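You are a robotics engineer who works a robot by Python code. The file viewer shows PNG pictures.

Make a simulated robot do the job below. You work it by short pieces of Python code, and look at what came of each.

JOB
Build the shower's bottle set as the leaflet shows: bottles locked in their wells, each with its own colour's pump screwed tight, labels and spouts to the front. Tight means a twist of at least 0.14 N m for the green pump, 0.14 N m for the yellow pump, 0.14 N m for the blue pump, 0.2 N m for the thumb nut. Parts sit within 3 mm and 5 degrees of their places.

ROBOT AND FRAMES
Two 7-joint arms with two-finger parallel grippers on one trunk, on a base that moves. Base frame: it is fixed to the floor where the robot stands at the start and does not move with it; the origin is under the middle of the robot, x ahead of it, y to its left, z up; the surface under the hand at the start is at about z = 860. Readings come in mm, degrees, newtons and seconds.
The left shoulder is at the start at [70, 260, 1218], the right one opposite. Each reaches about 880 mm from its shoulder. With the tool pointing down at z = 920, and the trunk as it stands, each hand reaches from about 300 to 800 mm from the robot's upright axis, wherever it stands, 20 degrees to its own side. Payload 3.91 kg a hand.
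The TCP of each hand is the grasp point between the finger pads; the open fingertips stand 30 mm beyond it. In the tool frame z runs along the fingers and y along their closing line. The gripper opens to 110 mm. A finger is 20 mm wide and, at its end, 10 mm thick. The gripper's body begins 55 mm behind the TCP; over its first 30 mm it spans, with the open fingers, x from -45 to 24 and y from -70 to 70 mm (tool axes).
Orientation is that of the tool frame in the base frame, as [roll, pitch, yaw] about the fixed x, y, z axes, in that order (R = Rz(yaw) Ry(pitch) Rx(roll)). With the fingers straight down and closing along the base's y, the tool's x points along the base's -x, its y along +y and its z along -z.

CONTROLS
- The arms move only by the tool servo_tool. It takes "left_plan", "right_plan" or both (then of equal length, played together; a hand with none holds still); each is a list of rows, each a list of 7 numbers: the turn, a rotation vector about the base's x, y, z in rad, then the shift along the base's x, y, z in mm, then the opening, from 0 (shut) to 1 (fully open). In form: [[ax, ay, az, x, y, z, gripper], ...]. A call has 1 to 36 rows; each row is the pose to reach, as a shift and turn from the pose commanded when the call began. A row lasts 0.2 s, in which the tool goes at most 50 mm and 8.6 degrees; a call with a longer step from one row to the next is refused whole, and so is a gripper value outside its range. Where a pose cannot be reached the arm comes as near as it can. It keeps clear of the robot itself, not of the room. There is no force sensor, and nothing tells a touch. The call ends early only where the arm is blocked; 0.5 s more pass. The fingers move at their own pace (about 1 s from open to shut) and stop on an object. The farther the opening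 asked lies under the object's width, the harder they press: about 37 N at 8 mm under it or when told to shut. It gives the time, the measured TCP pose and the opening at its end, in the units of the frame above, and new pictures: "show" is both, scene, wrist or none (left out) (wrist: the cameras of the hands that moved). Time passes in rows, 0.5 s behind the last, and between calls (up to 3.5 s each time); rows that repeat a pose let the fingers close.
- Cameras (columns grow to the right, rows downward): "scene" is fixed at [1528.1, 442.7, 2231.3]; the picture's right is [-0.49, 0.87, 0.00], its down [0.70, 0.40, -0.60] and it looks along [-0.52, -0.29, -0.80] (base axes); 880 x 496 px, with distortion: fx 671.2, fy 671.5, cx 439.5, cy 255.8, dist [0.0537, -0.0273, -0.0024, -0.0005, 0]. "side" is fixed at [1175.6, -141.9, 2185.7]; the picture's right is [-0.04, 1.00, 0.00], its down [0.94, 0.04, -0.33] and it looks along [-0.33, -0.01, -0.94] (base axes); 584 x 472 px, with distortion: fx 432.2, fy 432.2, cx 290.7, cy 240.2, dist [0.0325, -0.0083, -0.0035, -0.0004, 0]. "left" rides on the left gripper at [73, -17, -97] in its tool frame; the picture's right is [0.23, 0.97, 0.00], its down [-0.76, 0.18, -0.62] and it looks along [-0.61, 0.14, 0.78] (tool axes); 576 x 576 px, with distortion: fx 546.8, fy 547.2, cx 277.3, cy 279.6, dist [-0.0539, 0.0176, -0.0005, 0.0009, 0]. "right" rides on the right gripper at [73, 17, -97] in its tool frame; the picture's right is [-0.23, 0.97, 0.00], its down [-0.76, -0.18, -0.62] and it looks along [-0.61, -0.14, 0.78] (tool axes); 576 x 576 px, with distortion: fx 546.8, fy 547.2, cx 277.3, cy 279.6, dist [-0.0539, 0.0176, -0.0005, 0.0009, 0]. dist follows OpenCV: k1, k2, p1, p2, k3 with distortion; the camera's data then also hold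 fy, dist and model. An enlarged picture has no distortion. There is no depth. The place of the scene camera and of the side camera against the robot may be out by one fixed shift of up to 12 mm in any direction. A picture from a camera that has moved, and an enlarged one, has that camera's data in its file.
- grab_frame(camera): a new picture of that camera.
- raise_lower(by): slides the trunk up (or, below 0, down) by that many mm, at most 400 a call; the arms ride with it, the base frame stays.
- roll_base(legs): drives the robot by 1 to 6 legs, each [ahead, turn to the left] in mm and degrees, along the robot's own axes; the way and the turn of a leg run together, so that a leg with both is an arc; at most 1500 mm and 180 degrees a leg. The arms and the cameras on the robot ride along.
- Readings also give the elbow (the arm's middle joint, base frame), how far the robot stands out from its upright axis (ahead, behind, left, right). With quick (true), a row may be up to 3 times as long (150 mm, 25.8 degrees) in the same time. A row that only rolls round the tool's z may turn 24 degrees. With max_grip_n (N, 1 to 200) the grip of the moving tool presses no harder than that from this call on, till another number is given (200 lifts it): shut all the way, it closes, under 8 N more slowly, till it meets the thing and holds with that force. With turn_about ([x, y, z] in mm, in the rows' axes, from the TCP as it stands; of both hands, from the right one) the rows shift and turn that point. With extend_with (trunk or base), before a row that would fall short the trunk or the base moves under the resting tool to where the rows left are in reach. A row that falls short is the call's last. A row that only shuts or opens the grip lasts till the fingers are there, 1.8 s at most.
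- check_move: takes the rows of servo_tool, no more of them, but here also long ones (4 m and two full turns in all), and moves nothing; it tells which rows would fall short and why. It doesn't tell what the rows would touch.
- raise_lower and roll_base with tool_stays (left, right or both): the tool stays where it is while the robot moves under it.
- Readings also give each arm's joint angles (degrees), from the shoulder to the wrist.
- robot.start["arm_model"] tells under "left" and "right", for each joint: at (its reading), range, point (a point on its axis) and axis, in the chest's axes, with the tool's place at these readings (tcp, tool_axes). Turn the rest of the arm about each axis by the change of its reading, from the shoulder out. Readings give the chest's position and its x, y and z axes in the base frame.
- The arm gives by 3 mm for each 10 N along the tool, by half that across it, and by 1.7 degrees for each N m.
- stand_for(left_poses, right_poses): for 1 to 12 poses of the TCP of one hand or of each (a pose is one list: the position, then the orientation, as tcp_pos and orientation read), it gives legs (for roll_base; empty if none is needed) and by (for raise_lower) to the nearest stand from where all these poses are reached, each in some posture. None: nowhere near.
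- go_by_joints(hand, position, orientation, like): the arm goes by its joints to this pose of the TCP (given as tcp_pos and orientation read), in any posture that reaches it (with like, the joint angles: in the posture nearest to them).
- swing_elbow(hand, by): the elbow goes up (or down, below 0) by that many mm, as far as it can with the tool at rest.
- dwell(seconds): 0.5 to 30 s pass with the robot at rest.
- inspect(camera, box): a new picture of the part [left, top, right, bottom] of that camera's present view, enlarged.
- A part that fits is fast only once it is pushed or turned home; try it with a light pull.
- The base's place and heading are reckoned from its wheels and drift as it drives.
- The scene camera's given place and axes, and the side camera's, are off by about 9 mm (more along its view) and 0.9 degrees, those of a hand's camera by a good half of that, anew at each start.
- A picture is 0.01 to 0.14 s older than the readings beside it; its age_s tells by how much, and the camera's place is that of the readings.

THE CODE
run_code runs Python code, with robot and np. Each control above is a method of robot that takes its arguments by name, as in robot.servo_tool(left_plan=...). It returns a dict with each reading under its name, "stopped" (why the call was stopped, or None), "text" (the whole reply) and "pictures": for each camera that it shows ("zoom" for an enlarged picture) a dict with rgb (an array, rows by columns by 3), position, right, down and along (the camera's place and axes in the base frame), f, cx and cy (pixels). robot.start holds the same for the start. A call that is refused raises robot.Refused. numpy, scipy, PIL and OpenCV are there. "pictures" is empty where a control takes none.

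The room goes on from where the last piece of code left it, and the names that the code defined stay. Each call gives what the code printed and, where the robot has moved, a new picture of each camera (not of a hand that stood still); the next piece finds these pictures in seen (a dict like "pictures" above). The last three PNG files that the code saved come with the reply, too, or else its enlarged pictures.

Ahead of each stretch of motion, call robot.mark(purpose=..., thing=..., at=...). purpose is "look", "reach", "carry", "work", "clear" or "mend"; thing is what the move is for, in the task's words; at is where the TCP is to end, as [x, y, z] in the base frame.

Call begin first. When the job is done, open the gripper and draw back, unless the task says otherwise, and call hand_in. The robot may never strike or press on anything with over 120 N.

Request:
begin()

```text
The code runs in /workdir/runs/start0.
time_s: 0.0
left_tcp_pos: [432.9, 335.3, 1261.6]
left_orientation: [-179.9, 0.0, 180.0]
left_opening: 109.9
left_joint angles: [-19.7, 146.7, 40.3, 108.4, -74.1, 50.4, 146.6]
left_elbow: [203.2, 448.7, 1518.2]
right_tcp_pos: [454.6, -59.4, 1260.3]
right_orientation: [-180.0, 0.0, 180.0]
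right_opening: 109.9
right_joint angles: [138.4, 6.9, -102.0, 91.9, -83.6, 47.8, 172.5]
right_elbow: [329.8, -276.8, 1494.4]
trunk travel left (down, up): [-728.0, 212.0]
robot x, y, heading: [4.0, 3.8, -0.1]
stands out: [501.0, 284.0, 533.0, 338.0]
chest position: [-0.1, 0.3, 1217.1]
chest axes: [[1.0, 0.0, -0.0001], [0.0, 1.0, -0.0001], [0.0001, 0.0001, 1.0]]
at 0 s; pictures: scene, right, left, side
```

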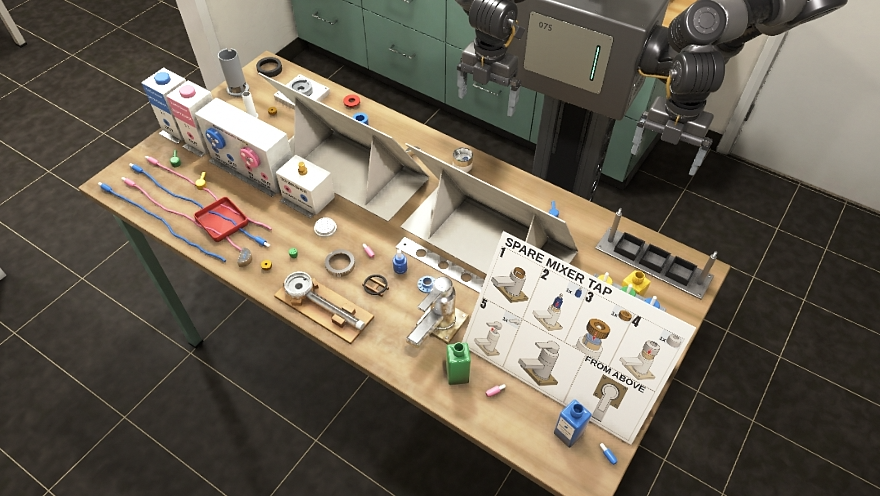

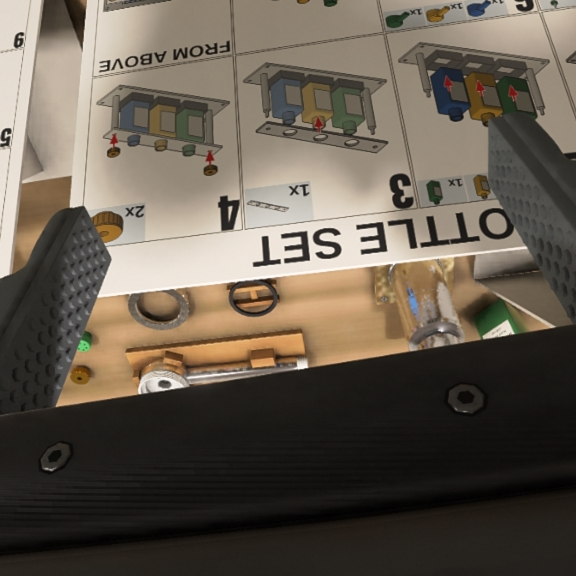

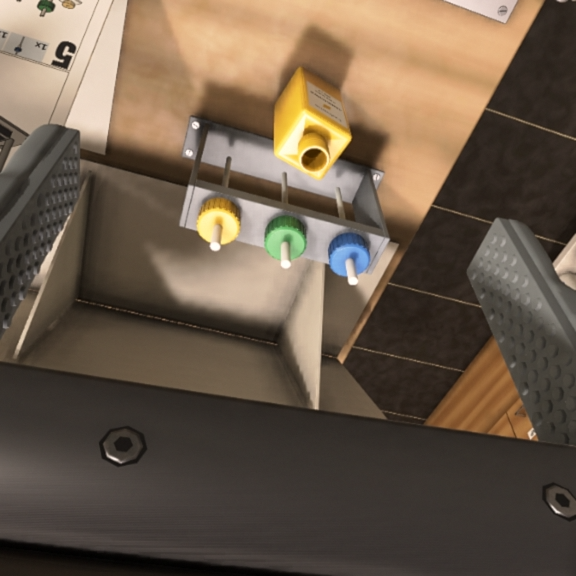

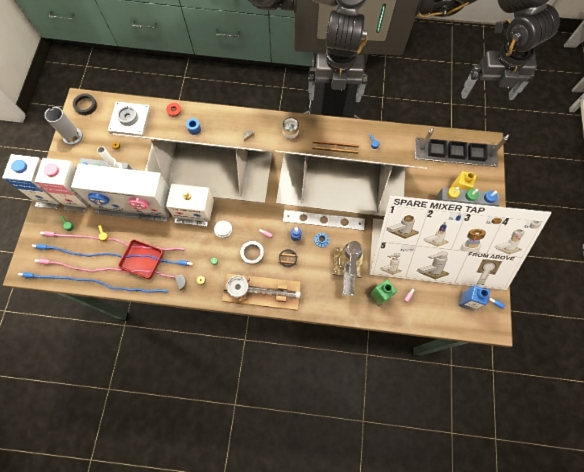

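```python
from PIL import Image
import cv2, json
def save(p,name):
    Image.fromarray(p['rgb'] if isinstance(p,dict) else p).save(name)
print(robot.start.keys())
for k,v in robot.start['pictures'].items():
    print(k,{a:(b if a!='rgb' else b.shape) for a,b in v.items()})
print(json.dumps(robot.start['arm_model'],default=str))
r=robot.inspect(camera='right',box=[60,0,576,300]); save(r['pictures']['zoom'],'a.png'); print(r['text'])
print({a:(b if a!='rgb' else b.shape) for a,b in r['pictures']['zoom'].items()})
r=robot.inspect(camera='scene',box=[400,180,760,480]); save(r['pictures']['zoom'],'b.png')
r=robot.inspect(camera='side',box=[260,100,560,340]); save(r['pictures']['zoom'],'c.png')
```

```text
dict_keys(['stopped', 'text', 'time_s', 'left_tcp_pos', 'left_orientation', 'left_opening', 'left_joint angles', 'left_elbow', 'right_tcp_pos', 'right_orientation', 'right_opening', 'right_joint angles', 'right_elbow', 'trunk travel left (down, up)', 'robot x, y, heading', 'stands out', 'chest position', 'chest axes', 'pictures', 'arm_model'])
scene {'position': array([1528.1,  442.7, 2231.3]), 'right': array([-0.4933,  0.8699,  0.    ]), 'down': array([ 0.6986,  0.3961, -0.5959]), 'along': array([-0.5183, -0.2939, -0.8031]), 'f': 671.2, 'cx': 439.5, 'cy': 255.8, 'fy': 671.5, 'dist': array([ 0.0537, -0.0273, -0.0024, -0.0005,  0.    ]), 'model': 'radial', 'age_s': 0.077, 'rgb': (496, 880, 3)}
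right {'position': array([ 381.5,  -43.4, 1356.8]), 'right': array([ 2.259e-01,  9.742e-01, -7.000e-04]), 'down': array([ 0.7618, -0.1763,  0.6234]), 'along': array([ 0.6071, -0.1414, -0.7819]), 'f': 546.8, 'cx': 277.3, 'cy': 279.6, 'fy': 547.2, 'dist': array([-0.0539,  0.0176, -0.0005,  0.0009,  0.    ]), 'model': 'radial', 'age_s': 0.079, 'rgb': (576, 576, 3)}
left {'position': array([ 360. ,  318.6, 1358.6]), 'right': array([-0.2267,  0.9739, -0.0011]), 'down': array([0.761 , 0.1779, 0.6238]), 'along': array([ 0.6077,  0.1405, -0.7816]), 'f': 546.8, 'cx': 277.3, 'cy': 279.6, 'fy': 547.2, 'dist': array([-0.0539,  0.0176, -0.0005,  0.0009,  0.    ]), 'model': 'radial', 'age_s': 0.068, 'rgb': (576, 576, 3)}
side {'position': array([1175.6, -141.9, 2185.7]), 'right': array([-0.045,  0.999,  0.   ]), 'down': array([ 0.9426,  0.0424, -0.3312]), 'along': array([-0.3309, -0.0149, -0.9436]), 'f': 432.2, 'cx': 290.7, 'cy': 240.2, 'fy': 432.2, 'dist': array([ 0.0325, -0.0083, -0.0035, -0.0004,  0.    ]), 'model': 'radial', 'age_s': 0.079, 'rgb': (472, 584, 3)}
{"left": {"at": [-19.74, 146.68, 40.34, 108.37, -74.09, 50.42, 146.59], "range": [[-66.0, 170.0], [-23.0, 147.0], [-147.0, 147.0], [2.0, 144.0], [-84.0, 84.0], [-115.0, 115.0], [-172.0, 172.0]], "point": [[69.8, 187.6, 0.1], [69.8, 260.0, 0.1], [101.8, 322.3, 89.4], [202.5, 451.1, 300.2], [382.9, 302.7, 283.6], [432.7, 335.6, 234.2], [432.8, 335.6, 179.2]], "axis": [[0.0, -1.0, -0.0001], [0.9413, 0.0, -0.3376], [-0.2821, -0.5493, -0.7866], [0.4679, 0.637, -0.6126], [-0.5317, -0.3508, -0.7709], [-0.5507, 0.8347, 0.0], [-0.0002, -0.0001, 1.0]], "slides": [false, false, false, false, false, false, false], "tcp": [432.8, 335.6, 44.2], "tool_axes": [[-1.0, -0.0001, -0.0002], [-0.0001, 1.0, 0.0001], [0.0002, 0.0001, -1.0]]}, "right":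 {"at": [138.43, 6.9, -101.99, 91.88, -83.65, 47.79, 172.46], "range": [[-66.0, 170.0], [-23.0, 147.0], [-147.0, 147.0], [2.0, 144.0], [-84.0, 84.0], [-115.0, 115.0], [-172.0, 172.0]], "point": [[69.8, -187.9, 0.1], [69.8, -260.3, 0.1], [144.6, -273.9, 84.4], [326.3, -275.7, 279.6], [396.0, -52.2, 285.4], [453.0, -59.8, 233.3], [453.0, -59.8, 178.3]], "axis": [[0.0, -1.0, -0.0001], [0.7482, 0.0001, -0.6634], [0.6586, -0.1202, 0.7428], [-0.7154, 0.2061, 0.6677], [0.6659, -0.0883, 0.7408], [0.1312, 0.9914, 0.0002], [0.0001, 0.0002, -1.0]], "slides": [false, false, false, false, false, false, false], "tcp": [453.0, -59.7, 43.3], "tool_axes": [[-1.0, -0.0001, -0.0001], [-0.0001, 1.0, 0.0002], [0.0001, 0.0002, -1.0]]}}
1.09 times; it has an f, cx and cy of its own
{'position': array([ 381.5,  -43.4, 1356.8]), 'right': array([ 2.259e-01,  9.742e-01, -7.000e-04]), 'down': array([ 0.7618, -0.1763,  0.6234]), 'along': array([ 0.6071, -0.1414, -0.7819]), 'f': 596.7, 'cx': 242.2, 'cy': 337.4, 'age_s': 0.079, 'rgb': (576, 576, 3)}
at 0 s; pictures: a.png, b.png, c.png
```

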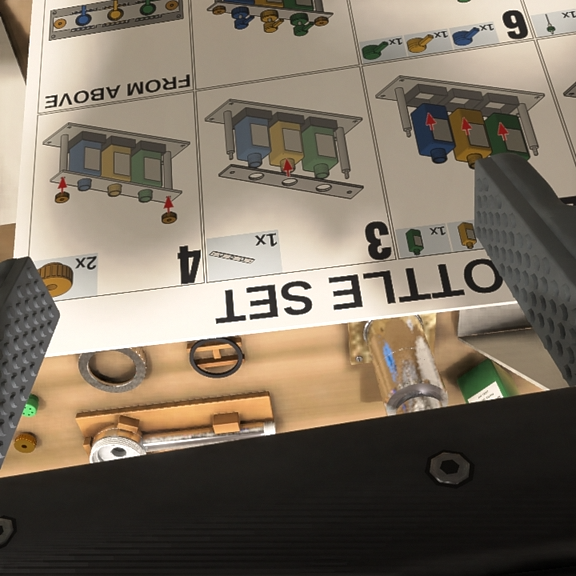

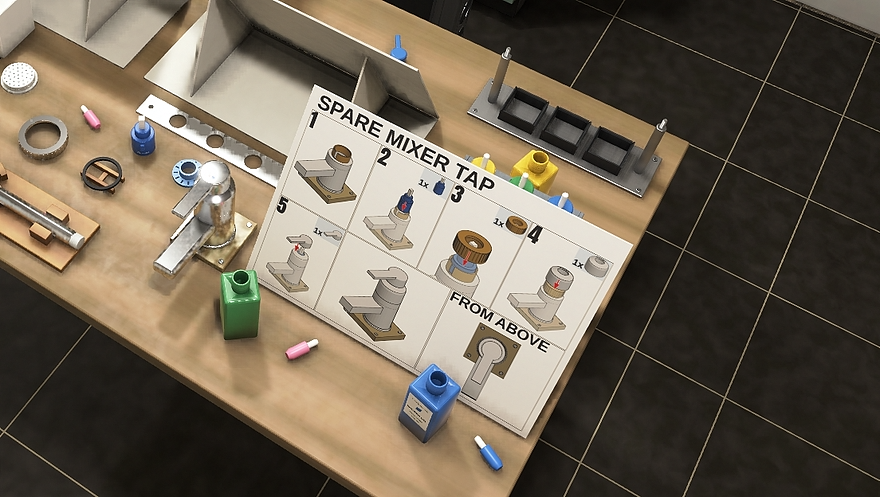

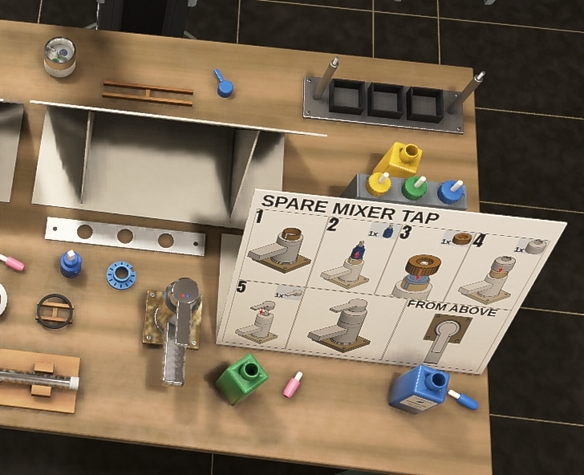

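```python
r=robot.inspect(camera='scene',box=[80,40,380,210]); save(r['pictures']['zoom'],'a.png')
r=robot.inspect(camera='scene',box=[150,150,450,350]); save(r['pictures']['zoom'],'b.png')
r=robot.inspect(camera='side',box=[0,80,280,320]); save(r['pictures']['zoom'],'c.png')
```

```text
at 0 s; pictures: a.png, b.png, c.png
```

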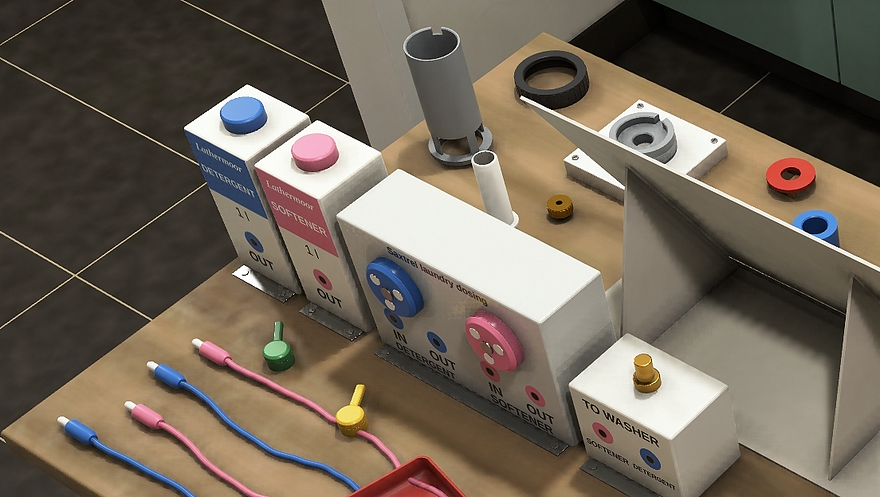

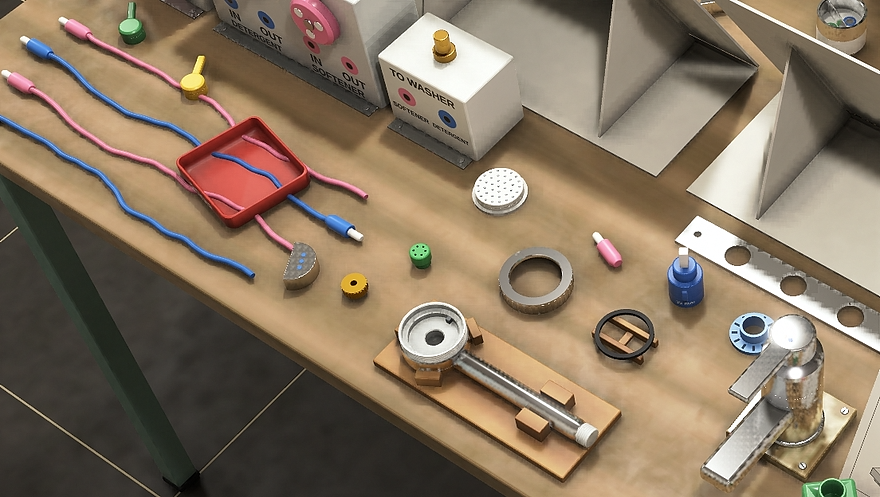

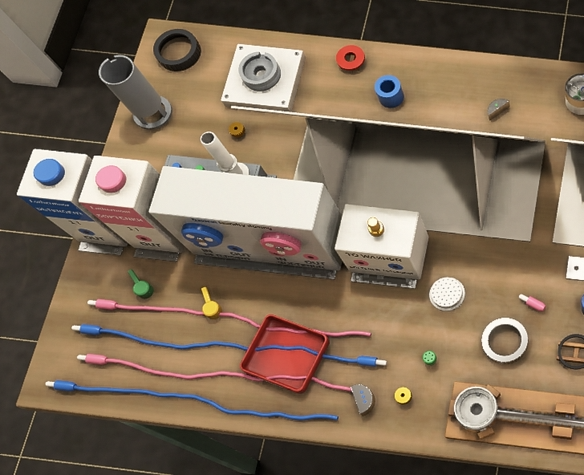

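```python
from scipy.spatial.transform import Rotation as Rot
P0=robot.start['pictures']
def ray(p,u,v):
    fx=p['f']; fy=p.get('fy',fx)
    if 'dist' in p and p['dist'] is not None:
        K=np.array([[fx,0,p['cx']],[0,fy,p['cy']],[0,0,1.]])
        xy=cv2.undistortPoints(np.array([[[u,v]]],float),K,np.array(p['dist'],float))[0,0]
    else: xy=((u-p['cx'])/fx,(v-p['cy'])/fy)
    d=np.array(p['along'])+xy[0]*np.array(p['right'])+xy[1]*np.array(p['down'])
    return np.array(p['position'],float),d/np.linalg.norm(d)
def onz(p,u,v,z):
    o,d=ray(p,u,v); return o+d*(z-o[2])/d[2]
def proj(p,X):
    X=np.atleast_2d(np.array(X,float))-p['position']
    c=np.stack([X@p['right'],X@p['down'],X@p['along']],1)
    x=c[:,0]/c[:,2];y=c[:,1]/c[:,2]
    if 'dist' in p:
        k1,k2,p1,p2,k3=p['dist'];r2=x*x+y*y;s=1+k1*r2+k2*r2**2+k3*r2**3
        x,y=x*s+2*p1*x*y+p2*(r2+2*x*x),y*s+p1*(r2+2*y*y)+2*p2*x*y
    return np.stack([p['f']*x+p['cx'],p.get('fy',p['f'])*y+p['cy']],1).squeeze()
def tri(obs):
    A=np.zeros((3,3));b=np.zeros(3);rs=[]
    for p,u,v in obs:
        o,d=ray(p,u,v);M=np.eye(3)-np.outer(d,d);A+=M;b+=M@o;rs.append((o,M))
    X=np.linalg.solve(A,b)
    return X.round(1),[round(float(np.linalg.norm(M@(X-o))),1) for o,M in rs]
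np.set_printoptions(suppress=True,precision=1,linewidth=160)
S=P0['scene'];D=P0['side']
for n,a,b in [('post R',(619,211),(431.5,130)),('post L',(716,255),(507,137)),('green top',(458.5,348),(388,291)),('blue top',(578,410),(484.5,295.5)),('yellow top',(641,275.5),(470,178)),
 ('nut1',(266,264),(201,279.5)),('nut2',(272.5,110),(116,145.5)),('sp green',(175.5,159),(68,225)),('sp yellow',(201,183),(103,236)),('sp blue',(554,211),(375.5,144.5)),
 ('tapleaf TL',(503.5,232),(391.5,196)),('tapleaf TR',(695,327),(551,212)),('tapleaf BL',(467,348),(371.5,273)),('tapleaf BR',(631,443),(510,288)),
 ('bottleleaf R',(404.5,144.5),(275.5,151.5)),('leaf2 R',(257,76),(112,132)),('bar end',(407,245),(288,216)),
 ('tblcorner',(730,267),(503,134)),('tblcorner',(79,188),(4,284)),('tblcorner',(275,51),(70,88))]:
    print(n,*tri([(S,*a),(D,*b)]),onz(S,*a,860),onz(D,*b,860))
```

```text
post R [323.6 292.8 919.2] [6.8, 6.8] [278.2 284.  860. ] [275.8 317.1 860. ]
post L [335.7 546.1 911.4] [5.9, 5.9] [297.1 547.7 860. ] [295. 578. 860.]
green top [886.  129.5 935.9] [3.4, 3.4] [851.9 109.7 860. ] [865.1 147.9 860. ]
blue top [886.3 411.1 929.2] [4.7, 4.7] [857.1 407.3 860. ] [865.9 444.6 860. ]
yellow top [495.6 408.1 921.2] [2.1, 2.1] [449.9 405.7 860. ] [460.4 436.1 860. ]
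nut1 [ 849.5 -453.9  809.6] [8.0, 8.0] [ 880.6 -425.4  860. ] [ 854.6 -438.9  860. ]
nut2 [ 356.5 -821.6  794. ] [6.2, 6.2] [ 416.6 -764.9  860. ] [ 389.4 -787.4  860. ]
sp green [ 676.  -926.3  801.8] [5.7, 5.7] [ 715.5 -873.1  860. ] [ 692.3 -890.7  860. ]
sp yellow [ 707.4 -805.2  793.9] [5.9, 5.9] [ 750.2 -750.3  860. ] [ 724.6 -771.1  860. ]
sp blue [319.6 124.8 815.8] [4.7, 4.7] [362.8 133.6 860. ] [342.3 118.5 860. ]
tapleaf TL [ 651.5  113.4 1080.2] [7.1, 7.1] [493.4  48.1 860. ] [538.5 168.7 860. ]
tapleaf TR [ 680.3  547.9 1077.3] [6.2, 6.2] [529.  564.5 860. ] [575.8 688.5 860. ]
tapleaf BL [791.9 109.5 773.5] [7.1, 7.1] [842.2 126.8 860. ] [809.3  97.6 860. ]
tapleaf BR [838.4 539.4 817.5] [11.6, 11.6] [870.5 531.5 860. ] [838.6 525.3 860. ]
bottleleaf R [ 522.7 -219.  1076.7] [7.6, 7.6] [ 344.6 -344.7  860. ] [ 385.4 -230.6  860. ]
leaf2 R [ 465.2 -721.  1044.3] [11.8, 11.8] [ 315.3 -903.6  860. ] [ 336.2 -810.6  860. ]
bar end [ 600.1 -180.   784.1] [5.6, 5.6] [ 654.3 -149.   860. ] [ 626.2 -175.6  860. ]
tblcorner [243.2 599.  787.4] [7.8, 7.8] [317.  588.1 860. ] [283.3 565.5 860. ]
tblcorner [  884.1 -1106.4   774.3] [6.8, 6.8] [  927.  -1019.6   860. ] [  896.6 -1043.9   860. ]
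tblcorner [   29.  -1099.5   693.4] [4.2, 4.2] [ 187.2 -931.8  860. ] [ 161.  -993.7  860. ]
at 0 s; pictures: none, as the robot has not moved
```

```python
def zoom(cam,box,name=None,rot=0):
    r=robot.inspect(camera=cam,box=[int(b) for b in box]); p=r['pictures']['zoom']
    if name: save(np.rot90(p['rgb'],rot).copy(),name)
    return p
zoom('right',[370,0,576,206],'a.png',2)
zoom('right',[80,0,400,260],'b.png',2)
zoom('left',[0,0,150,150],'c.png',2)
```

```text
at 0 s; pictures: a.png, b.png, c.png
```

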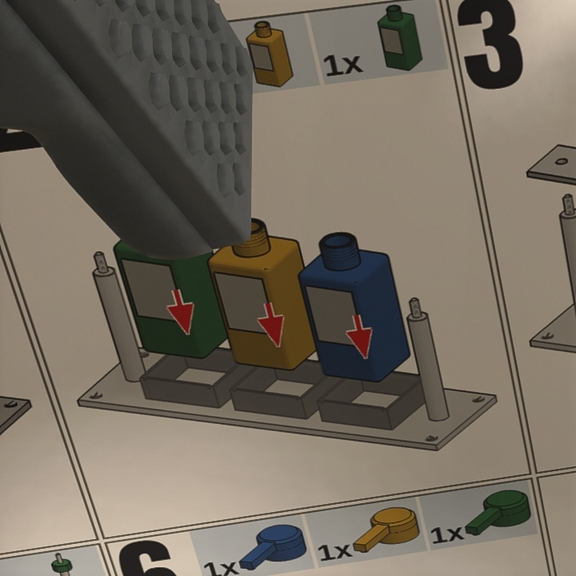

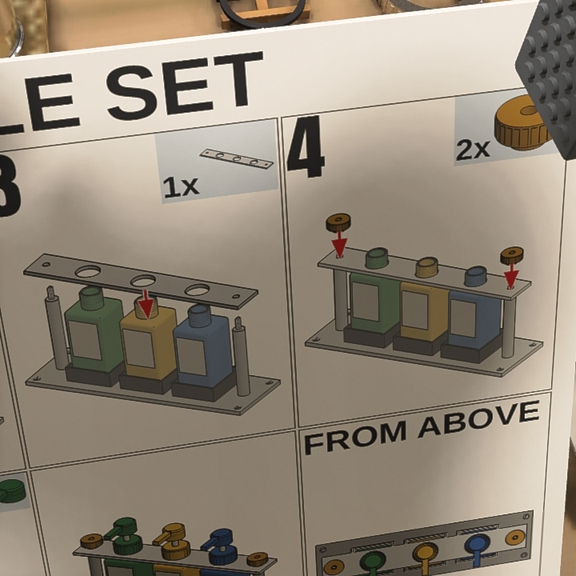

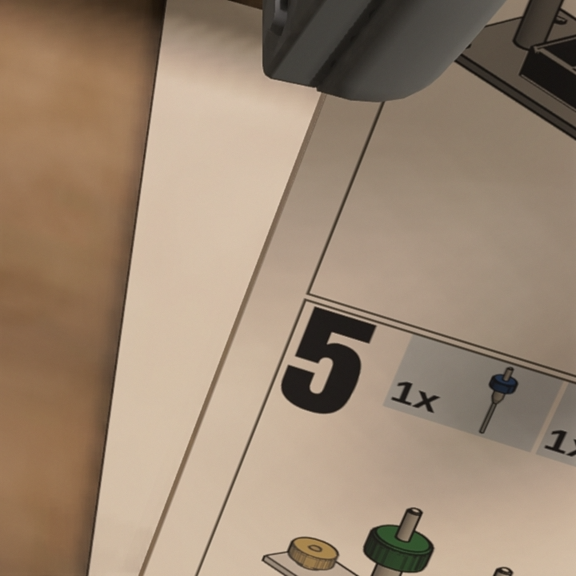

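```python
zoom('left',[160,50,410,300],'a.png',2)
zoom('scene',[580,195,740,320],'b.png')
zoom('side',[405,115,525,215],'c.png')
```

```text
at 0 s; pictures: a.png, b.png, c.png
```

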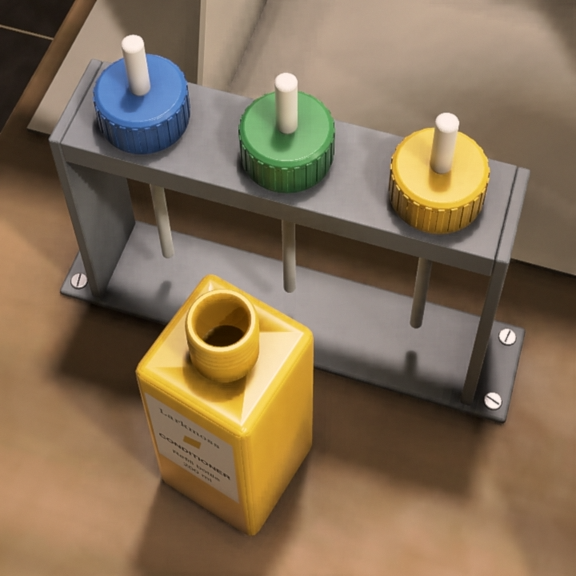

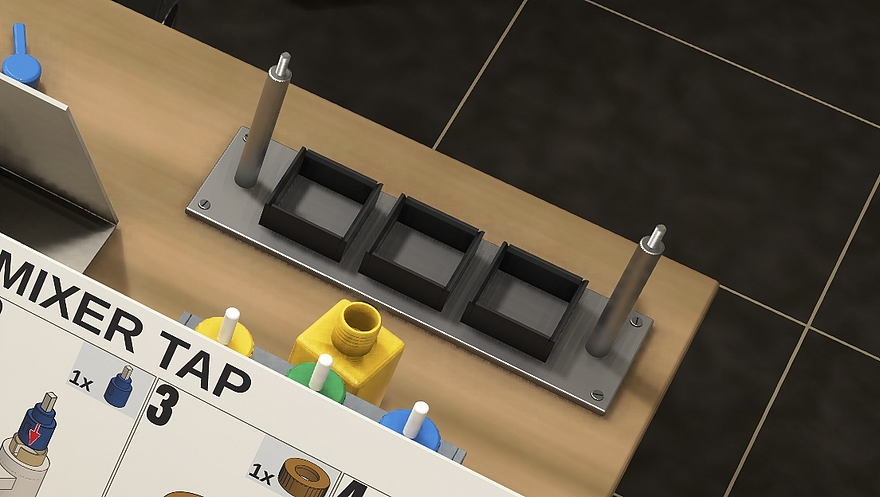

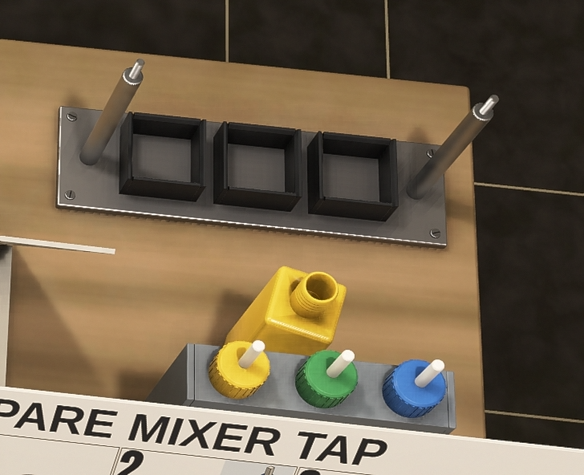

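```python
zoom('scene',[420,0,800,260],'a.png')
zoom('side',[230,0,584,160],'b.png')
zoom('scene',[0,150,500,496],'c.png')
for n,uv in [('cab1',(530,141)),('cab2',(300,40)),('cab3',(625,185)),('wall',(690,140)),('wall2',(870,225)),('leg',(195,345)),('wall3',(200,85))]:
    print(n,onz(S,*uv,0))
for n,uv in [('cab1',(280,66)),('cab2',(50,42)),('leg',(415,352)),('leg2',(125,318)),('wall',(560,40))]:
    print(n,onz(D,*uv,0))
print(proj(S,robot.start['left_tcp_pos']),proj(S,robot.start['right_tcp_pos']),proj(D,robot.start['left_tcp_pos']),proj(D,robot.start['right_tcp_pos']))
```

```text
cab1 [-709.5 -334.6    0. ]
cab2 [ -796.  -1736.2     0. ]
cab3 [-662.5  153.3    0. ]
wall [-1080.4   317.      0. ]
wall2 [-943.6 1125.1    0. ]
leg [ 901.9 -964.3    0. ]
wall3 [ -246.6 -1949.3     0. ]
cab1 [-727.  -293.6    0. ]
cab2 [ -829.8 -1737.7     0. ]
leg [963.  458.4   0. ]
leg2 [ 861.3 -988.3    0. ]
wall [-986.7 1447.6    0. ]
[658.7 142.8] [481.6  87.4] [491.5  92.6] [335.7  95.3]
at 0 s; pictures: a.png, b.png, c.png
```

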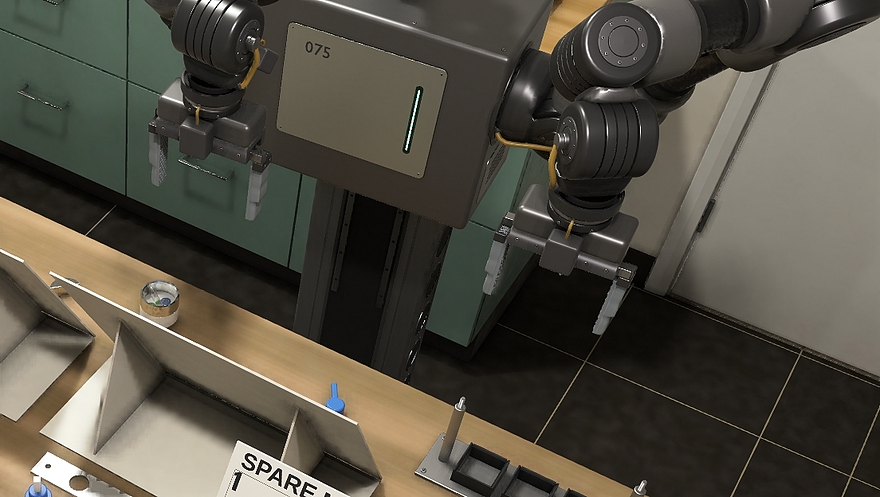

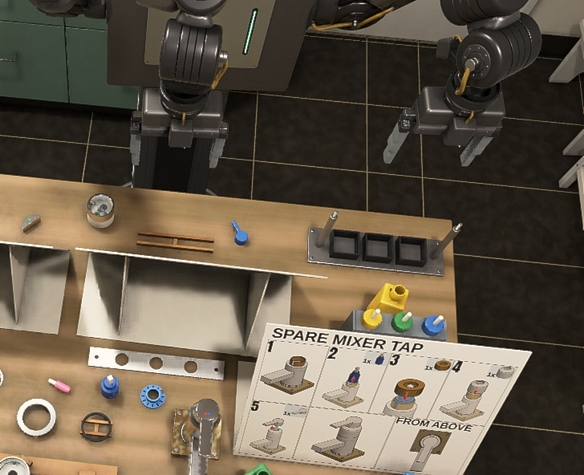

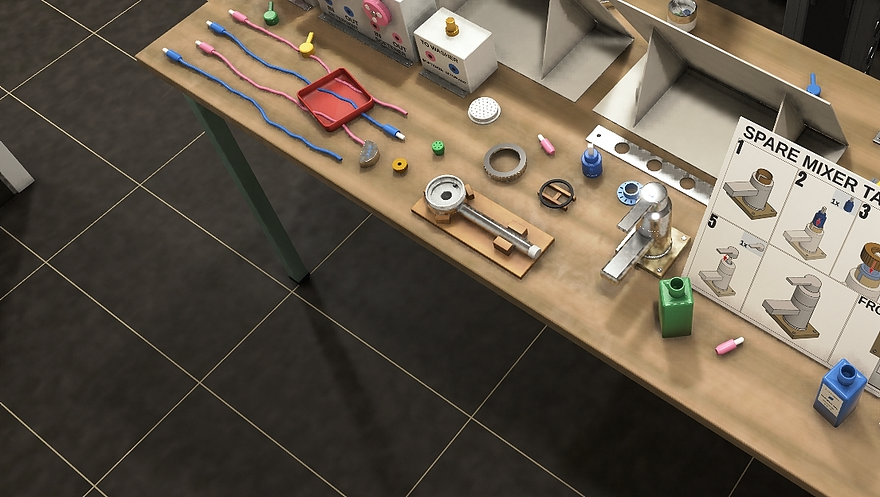

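```python
Z={}
Z['L1']=zoom('left',[160,50,410,300],'a.png')
Z['S1']=zoom('scene',[580,195,740,320])
Z['D1']=zoom('side',[405,115,525,215])
Z['R1']=zoom('right',[50,210,330,420],'b.png')
Z['S2']=zoom('scene',[250,215,420,345],'c.png')
```

```text
at 0 s; pictures: a.png, b.png, c.png
```

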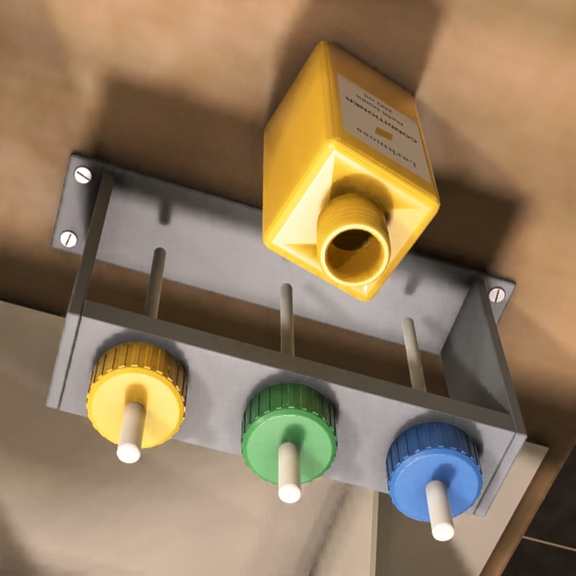

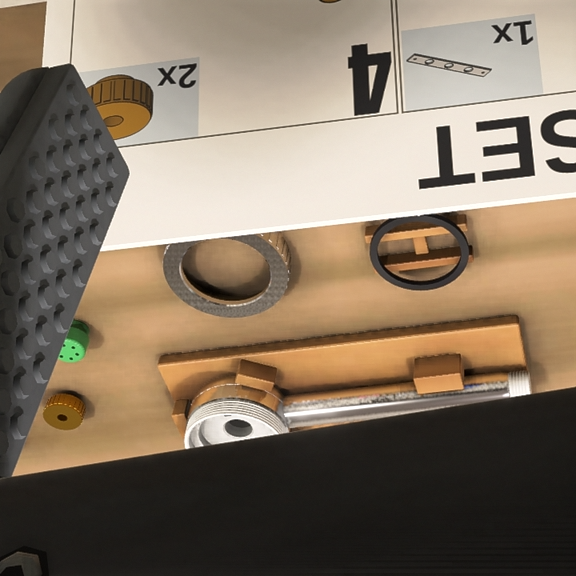

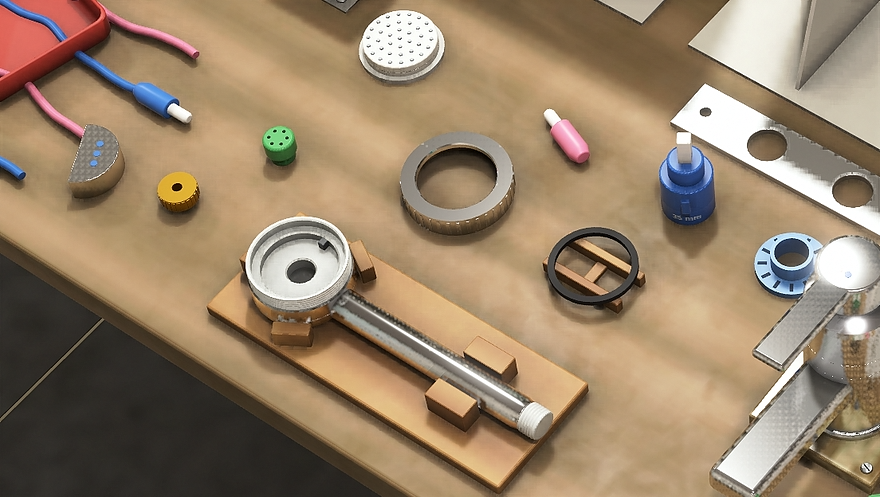

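```python
Z['D2']=zoom('side',[185,205,325,315],'a.png')
Z['L2']=zoom('left',[420,0,560,140],'b.png')
Z['D3']=zoom('side',[440,20,540,115],'c.png')
```

```text
at 0 s; pictures: a.png, b.png, c.png
```

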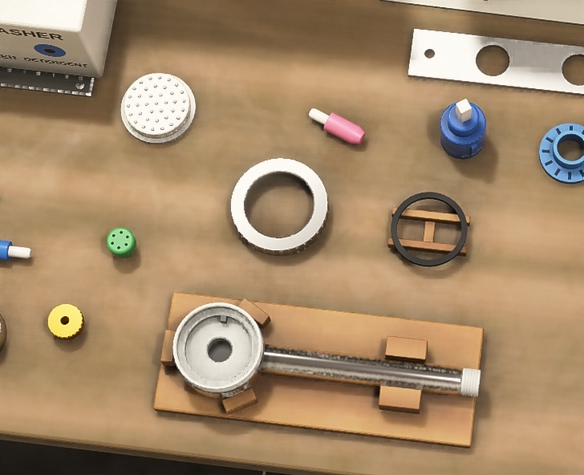

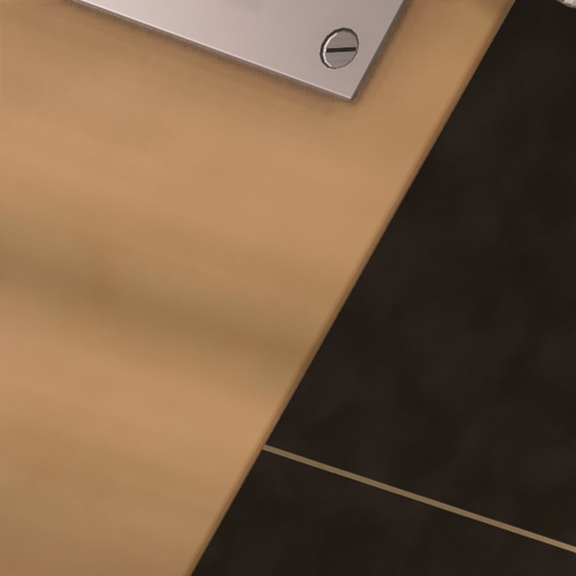

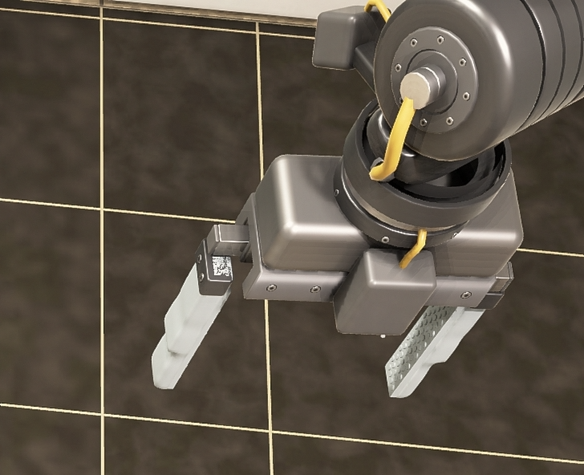

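```python
Z['S3']=zoom('scene',[620,110,740,190],'a.png')
Z['S4']=zoom('scene',[440,50,560,130],'b.png')
Z['D4']=zoom('side',[295,55,385,125],'c.png')
for k,h in [('S3','left'),('D3','left'),('S4','right'),('D4','right')]:
    t=np.array(robot.start[h+'_tcp_pos'])
    print(k,proj(Z[k],[t+[0,-60,-30],t+[0,60,-30]]))
```

```text
S3 [[116.1 206.5]
 [461.5 332.5]]
D3 [[160.2 393.6]
 [392.3 402.3]]
S4 [[173.7 243.7]
 [471.5 353.5]]
D4 [[107.9 312.4]
 [404.9 323.6]]
at 0 s; pictures: a.png, b.png, c.png
```

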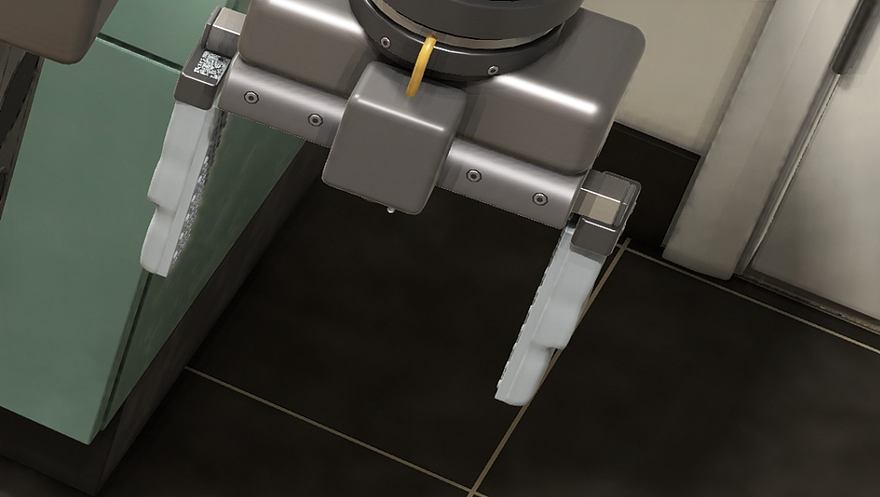

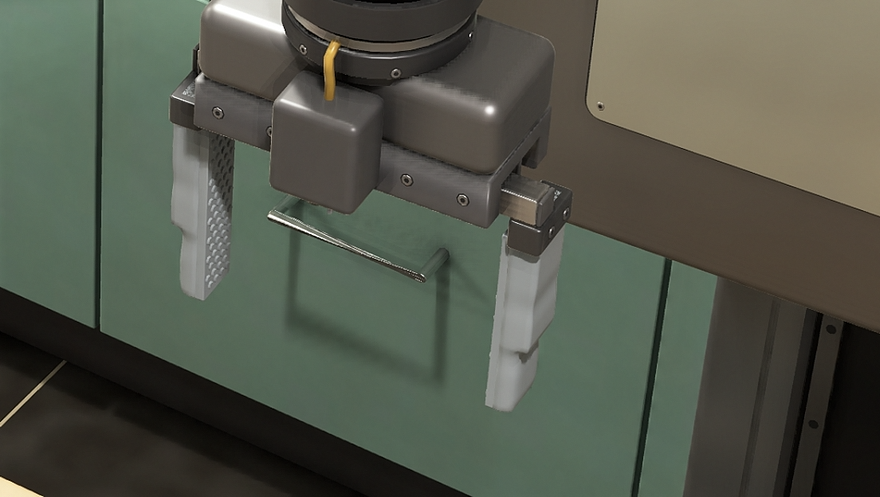

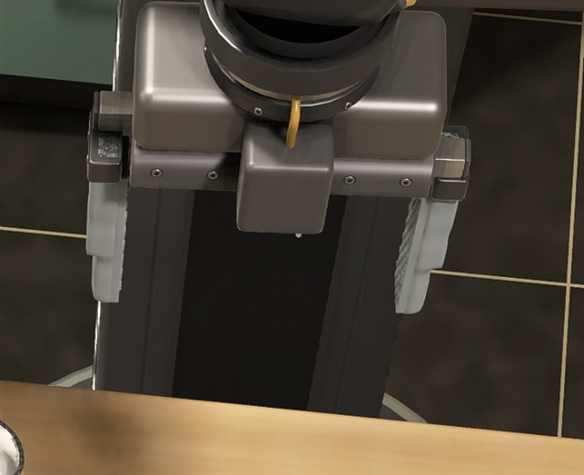

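```python
from scipy.optimize import least_squares
def Rc(p): 
    M=np.stack([p['right'],p['down'],p['along']],1).astype(float); U,_,Vt=np.linalg.svd(M); return U@Vt
CAM={}
for k in Z: Z[k]['cam']={'L':'left','R':'right','S':'scene','D':'side'}[k[0]]
for k in P0: P0[k]['cam']=k
Z['S0']=P0['scene'];Z['D0']=P0['side'];Z['L0']=P0['left'];Z['R0']=P0['right']
COR={k:np.zeros(6) for k in ['scene','side','left','right']}
def fix(p,cor=None):
    c=(cor or COR)[p['cam']]; R=Rc(p); R2=R@Rot.from_rotvec(np.radians(c[3:6])).as_matrix()
    q=dict(p); q['position']=np.array(p['position'])+R@c[:3]; q['right'],q['down'],q['along']=R2.T; return q
OBS={
'ytip':[('L1',128,454),('S1',232,312),('D1',258,345)],
'gtip':[('L1',289,494),('S1',325,359),('D1',348,355)],
'btip':[('L1',443,532),('S1',421,406),('D1',438,365)],
'yneck':[('L1',355,252),('S1',362,316),('D1',321,286)],
'scrFL':[('L2',339,48),('S1',598,395),('D1',435,233)],
'scrFR':[('S1',204,204),('D1',70,194)],
'scrNL':[('S1',636,321),('D1',430,154)],
'postR':[('S1',286,55),('D1',140,62)],
'postL':[('S1',661,228),('D1',494,98)],
'nut1':[('R1',62,418),('S2',177,187),('D2',65,320)],
'shhole':[('R1',238,428),('S2',300,271),('D2',219,349)],
'bring':[('R1',420,253),('S2',593,264),('D2',429,229)],
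'board':[('R1',518,322),('S2',587,386),('D2',483,328)],
'ring':[('R1',226,276),('S2',457,175),('D2',279,204)],
'barhole':[('S2',706,112),('D2',429,53)],
'barh1':[('S2',767,145),('D2',492,60)],
'board2':[('S2',208,308),('D2',155,409)],
'board3':[('S2',499,489),('D2',471,445)],
}
tl=np.array(robot.start['left_tcp_pos']);tr=np.array(robot.start['right_tcp_pos'])
KNOWN=[(tl+[8,-55,-30],[('S3',166,276),('D3',174,389)]),(tl+[8,55,-30],[('S3',495,397),('D3',388,395)]),
       (tr+[8,-55,-30],[('S4',203,299),('D4',118,302)]),(tr+[8,55,-30],[('S4',486,405),('D4',396,312)])]
def ba(OBS,KNOWN,extra=None,verbose=True):
    names=list(OBS); cams=list(COR)
    X0=[tri([(fix(Z[k]),u,v) for k,u,v in OBS[n]])[0] for n in names]
    x0=np.concatenate([np.concatenate([COR[c] for c in cams]),np.ravel(X0)])
    rays={}
    def nr(k,u,v):
        if (k,u,v) not in rays:
            o,d=ray(Z[k],u,v); rays[(k,u,v)]=Rc(Z[k]).T@d
        return rays[(k,u,v)]
    RC={k:Rc(Z[k]) for k in Z}
    def f(x):
        cor={c:x[6*i:6*i+6] for i,c in enumerate(cams)}; X=x[24:].reshape(-1,3); r=[]
        dR={c:Rot.from_rotvec(np.radians(cor[c][3:])).as_matrix() for c in cams}
        def e(k,u,v,Pt,s):
            p=Z[k];c=p['cam'];q=dR[c].T@(RC[k].T@(Pt-p['position'])-cor[c][:3]);d=nr(k,u,v)
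            return (q[:2]-d[:2]/d[2]*q[2])/s
        for n,Pt in zip(names,X):
            for k,u,v in OBS[n]: r+=list(e(k,u,v,Pt,0.7))
        for Pt,ob in KNOWN:
            for k,u,v in ob: r+=list(e(k,u,v,Pt,1.5))
        for c in cams:
            s=(10,0.6) if c in('scene','side') else (3,0.35)
            r+=list(cor[c][:3]/s[0])+list(cor[c][3:]/s[1])
        if extra: r+=list(extra(dict(zip(names,X))))
        return np.array(r)
    s=least_squares(f,x0,loss='soft_l1',f_scale=2)
    for i,c in enumerate(cams): COR[c]=s.x[6*i:6*i+6]
    PT=dict(zip(names,s.x[24:].reshape(-1,3)))
    if verbose:
        print('cost',s.cost,{c:[round(float(a),2) for a in COR[c]] for c in cams})
        for n in names: print(n,PT[n],tri([(fix(Z[k]),u,v) for k,u,v in OBS[n]])[1])
    return PT
def ex(P): return [(P['scrFL'][2]-P['scrFR'][2])/.5,(P['scrFL'][2]-P['scrNL'][2])/.5,(P['postR'][2]-P['postL'][2])/.5,(P['board'][2]-P['board2'][2])/.5,(P['board'][2]-P['board3'][2])/.5,(P['scrFL'][2]-P['barhole'][2])/4,(P['scrFL'][2]-P['board3'][2])/4]
PT=ba(OBS,KNOWN,ex)
```

```text
cost 10.223717134468489 {'scene': [-1.28, -4.49, 22.95, 0.53, -0.26, -0.35], 'side': [-1.11, 4.49, 2.35, -0.28, 0.1, -0.16], 'left': [-1.87, -0.6, -1.23, 0.12, -0.14, -0.0], 'right': [0.43, 1.44, -2.65, -0.36, -0.06, 0.07]}
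ytip [ 595.9  322.5 1028.2] [0.3, 0.1, 0.2]
gtip [ 600.   377.4 1028. ] [0.1, 0.1, 0.1]
btip [ 603.9  432.2 1028.1] [0.1, 0.2, 0.3]
yneck [530.1 383.1 986.4] [0.2, 0.2, 0.3]
scrFL [418.  522.2 865.7] [0.1, 0.1, 0.1]
scrFR [399.2 260.8 865.7] [0.3, 0.3]
scrNL [352.5 525.9 865.6] [0.4, 0.4]
postR [367.1 276.  986.7] [0.0, 0.0]
postL [383.9 511.2 986.8] [0.2, 0.2]
nut1 [ 870.8 -433.3  873.4] [0.1, 0.1, 0.1]
shhole [ 890.7 -315.3  888.2] [0.3, 0.5, 0.3]
bring [ 786.4 -166.8  871.9] [0.2, 0.4, 0.5]
board [ 860.3 -123.1  865.3] [0.4, 0.4, 0.5]
ring [ 773.8 -280.7  876.3] [0.2, 0.5, 0.5]
barhole [ 639.6 -173.9  862.5] [0.0, 0.0]
barh1 [ 642.9 -124.2  862.1] [0.0, 0.0]
board2 [ 932.2 -361.4  865.4] [0.2, 0.2]
board3 [ 947.9 -128.3  865.4] [0.1, 0.1]
at 0 s; pictures: none, as the robot has not moved
```

```python
S=fix(P0['scene']);D=fix(P0['side'])
for n,a,b in [('green top',(458.5,348),(388,291)),('blue top',(578,410),(484.5,295.5)),
 ('nut2',(272.5,110),(116,145.5)),('sp green',(175.5,159),(68,225)),('sp yellow',(201,183),(103,236)),('sp blue',(554,211),(375.5,144.5)),
 ('tapleaf TL',(503.5,232),(391.5,196)),('tapleaf TR',(695,327),(551,212)),('tapleaf BL',(467,348),(371.5,273)),('tapleaf BR',(631,443),(510,288)),
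 ('bottleleaf R',(404.5,144.5),(275.5,151.5)),('bottleleaf L',(568,221),(428,168)),('leaf2 R',(257,76),(112,132)),('leaf2 L',(405,148),(268,150)),
 ('tblcorner',(730,267),(503,134)),('tblcorner',(79,188),(4,284)),('tblcorner',(275,51),(70,88))]:
    print(n,*tri([(S,*a),(D,*b)]),onz(S,*a,860),onz(D,*b,860))
Z['S5']=zoom('scene',[425,325,505,400],'a.png')
Z['S6']=zoom('scene',[540,385,630,470],'b.png')
Z['D5']=zoom('side',[360,265,515,325],'c.png')
```

```text
green top [902.2 122.1 990.2] [3.6, 3.6] [833.3  90.7 860. ] [875.4 149.  860. ]
blue top [902.7 389.8 987.2] [2.3, 2.3] [836.9 386.5 860. ] [875.5 445.  860. ]
nut2 [ 415.1 -773.9  876.2] [0.5, 0.5] [ 401.3 -788.4  860. ] [ 406.1 -781.9  860. ]
sp green [ 713.3 -873.8  879. ] [0.1, 0.1] [ 701.9 -892.3  860. ] [ 706.6 -884.5  860. ]
sp yellow [ 740.8 -761.9  868. ] [0.2, 0.2] [ 736.1 -768.9  860. ] [ 738.4 -765.8  860. ]
sp blue [368.1 114.7 884.1] [2.8, 2.8] [343.9 109.7 860. ] [356.1 118.  860. ]
tapleaf TL [ 677.5  105.7 1125.3] [0.8, 0.8] [475.2  25.8 860. ] [550.6 168.7 860. ]
tapleaf TR [ 706.2  519.3 1127.1] [0.4, 0.4] [508.6 540.2 860. ] [586.  687.2 860. ]
tapleaf BL [814.1 102.5 840.2] [0.6, 0.6] [823.6 107.6 860. ] [820.   98.6 860. ]
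tapleaf BR [858.  510.2 885.2] [4.0, 4.0] [849.6 509.9 860. ] [848.1 525.5 860. ]
bottleleaf R [ 556.6 -212.3 1123.6] [1.2, 1.2] [ 327.3 -368.4  860. ] [ 400.1 -229.1  860. ]
bottleleaf L [ 585.5  209.3 1124.3] [2.2, 2.2] [357.4 155.9 860. ] [440.1 295.7 860. ]
leaf2 R [ 510.1 -685.5 1101.7] [5.5, 5.5] [ 299.8 -929.2  860. ] [ 353.5 -804.9  860. ]
leaf2 L [ 519.1 -237.8 1068.3] [0.2, 0.2] [ 338.8 -359.6  860. ] [ 395.5 -255.4  860. ]
tblcorner [297.1 562.2 861.3] [0.3, 0.3] [296.3 562.2 860. ] [295.8 563.1 860. ]
tblcorner [  909.8 -1043.    852.3] [1.7, 1.7] [  914.5 -1035.8   860. ] [  910.  -1036.8   860. ]
tblcorner [  128.4 -1017.9   805.3] [10.7, 10.7] [ 170.7 -959.7  860. ] [ 180.9 -986.2  860. ]
at 0 s; pictures: a.png, b.png, c.png
```

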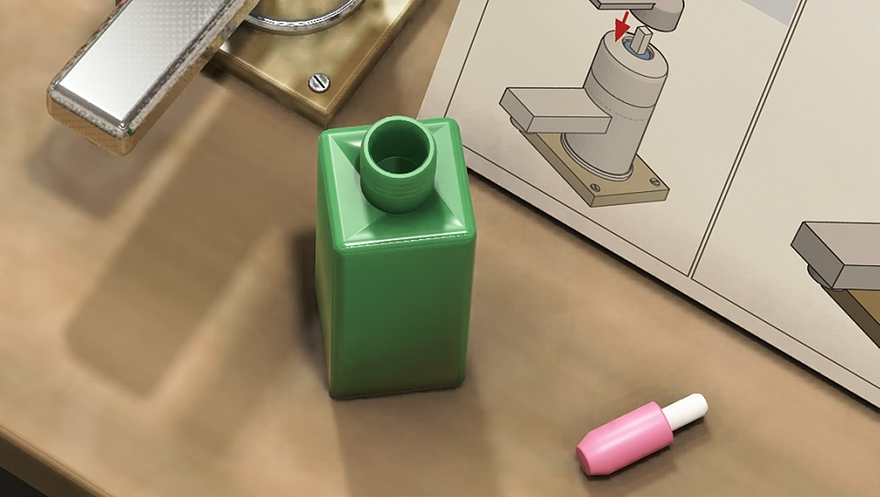

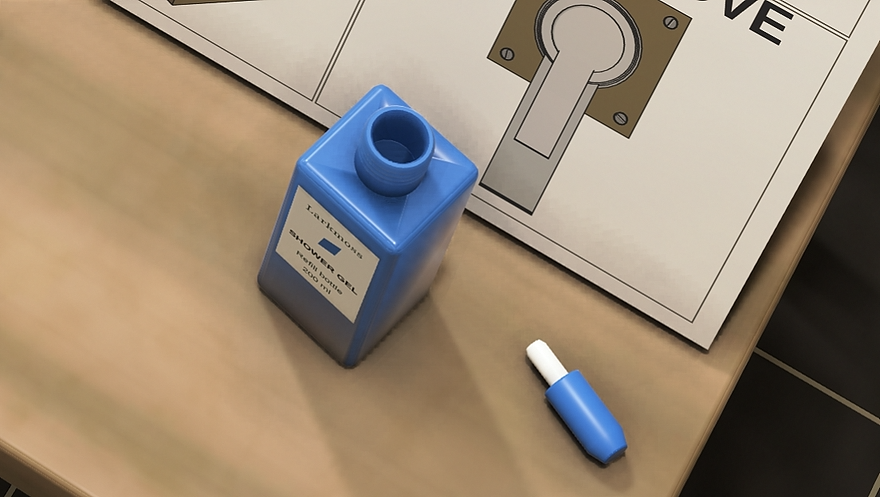

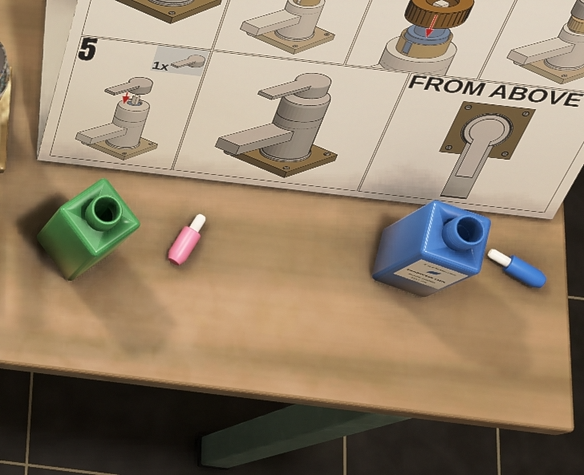

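```python
def T(*obs): return tri([(fix(Z[k]),u,v) for k,u,v in obs])
def OZ(k,u,v,z): return onz(fix(Z[k]),u,v,z)
print('green neck',T(('S5',398,146),('D5',104,211)))
print('blue neck',T(('S6',398,138),('D5',467,230)))
print('blue corners',T(('S6',380,86),('D5',438,201)),T(('S6',477,170),('D5',490,219)),T(('S6',393,252),('D5',476,271)),T(('S6',299,162),('D5',422,251)))
print('green corners',T(('S5',321,131),('D5',64,207)),T(('S5',457,120),('D5',106,181)),T(('S5',474,234),('D5',139,222)),T(('S5',336,249),('D5',97,251)))
print('blue bottom',OZ('S6',350,367,860),OZ('S6',258,286,860),'green bottom',OZ('S5',333,399,860),OZ('S5',466,384,860))
print('yellow corners',[OZ('L1',*a,958) for a in [(332,142),(438,204),(367,300),(264,242)]], OZ('L1',324,41,860))
print('wells', [T(('S1',*a),('D1',*b)) for a,b in [((304,148),(133,113)),((382,183),(206,119)),((345,238),(201,191)),((266,203),(125,186)),((507,242),(323,132)),((587,279),(398,139)),((552,336),(394,209)),((469,297),(318,202))]])
print('plate',[T(('S1',*a),('D1',*b)) for a,b in [((186,210),(57,205)),((604,411),(446,244)),((242,127),(60,106))]])
print('post shoulder',T(('S1',280,72),('D1',133,76)),T(('S1',653,245),('D1',484,112)))
```

```text
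Traceback (most recent call last):
  File "code12", line 4, in <module>
    print('green neck',T(('S5',398,146),('D5',104,211)))
                       ~^^^^^^^^^^^^^^^^^^^^^^^^^^^^^^^
  File "code12", line 2, in T
    def T(*obs): return tri([(fix(Z[k]),u,v) for k,u,v in obs])
                              ~~~^^^^^^
  File "code10", line 11, in fix
    c=(cor or COR)[p['cam']]; R=Rc(p); R2=R@Rot.from_rotvec(np.radians(c[3:6])).as_matrix()
                   ~^^^^^^^
KeyError: 'cam'
at 0 s; pictures: none, as the robot has not moved
```

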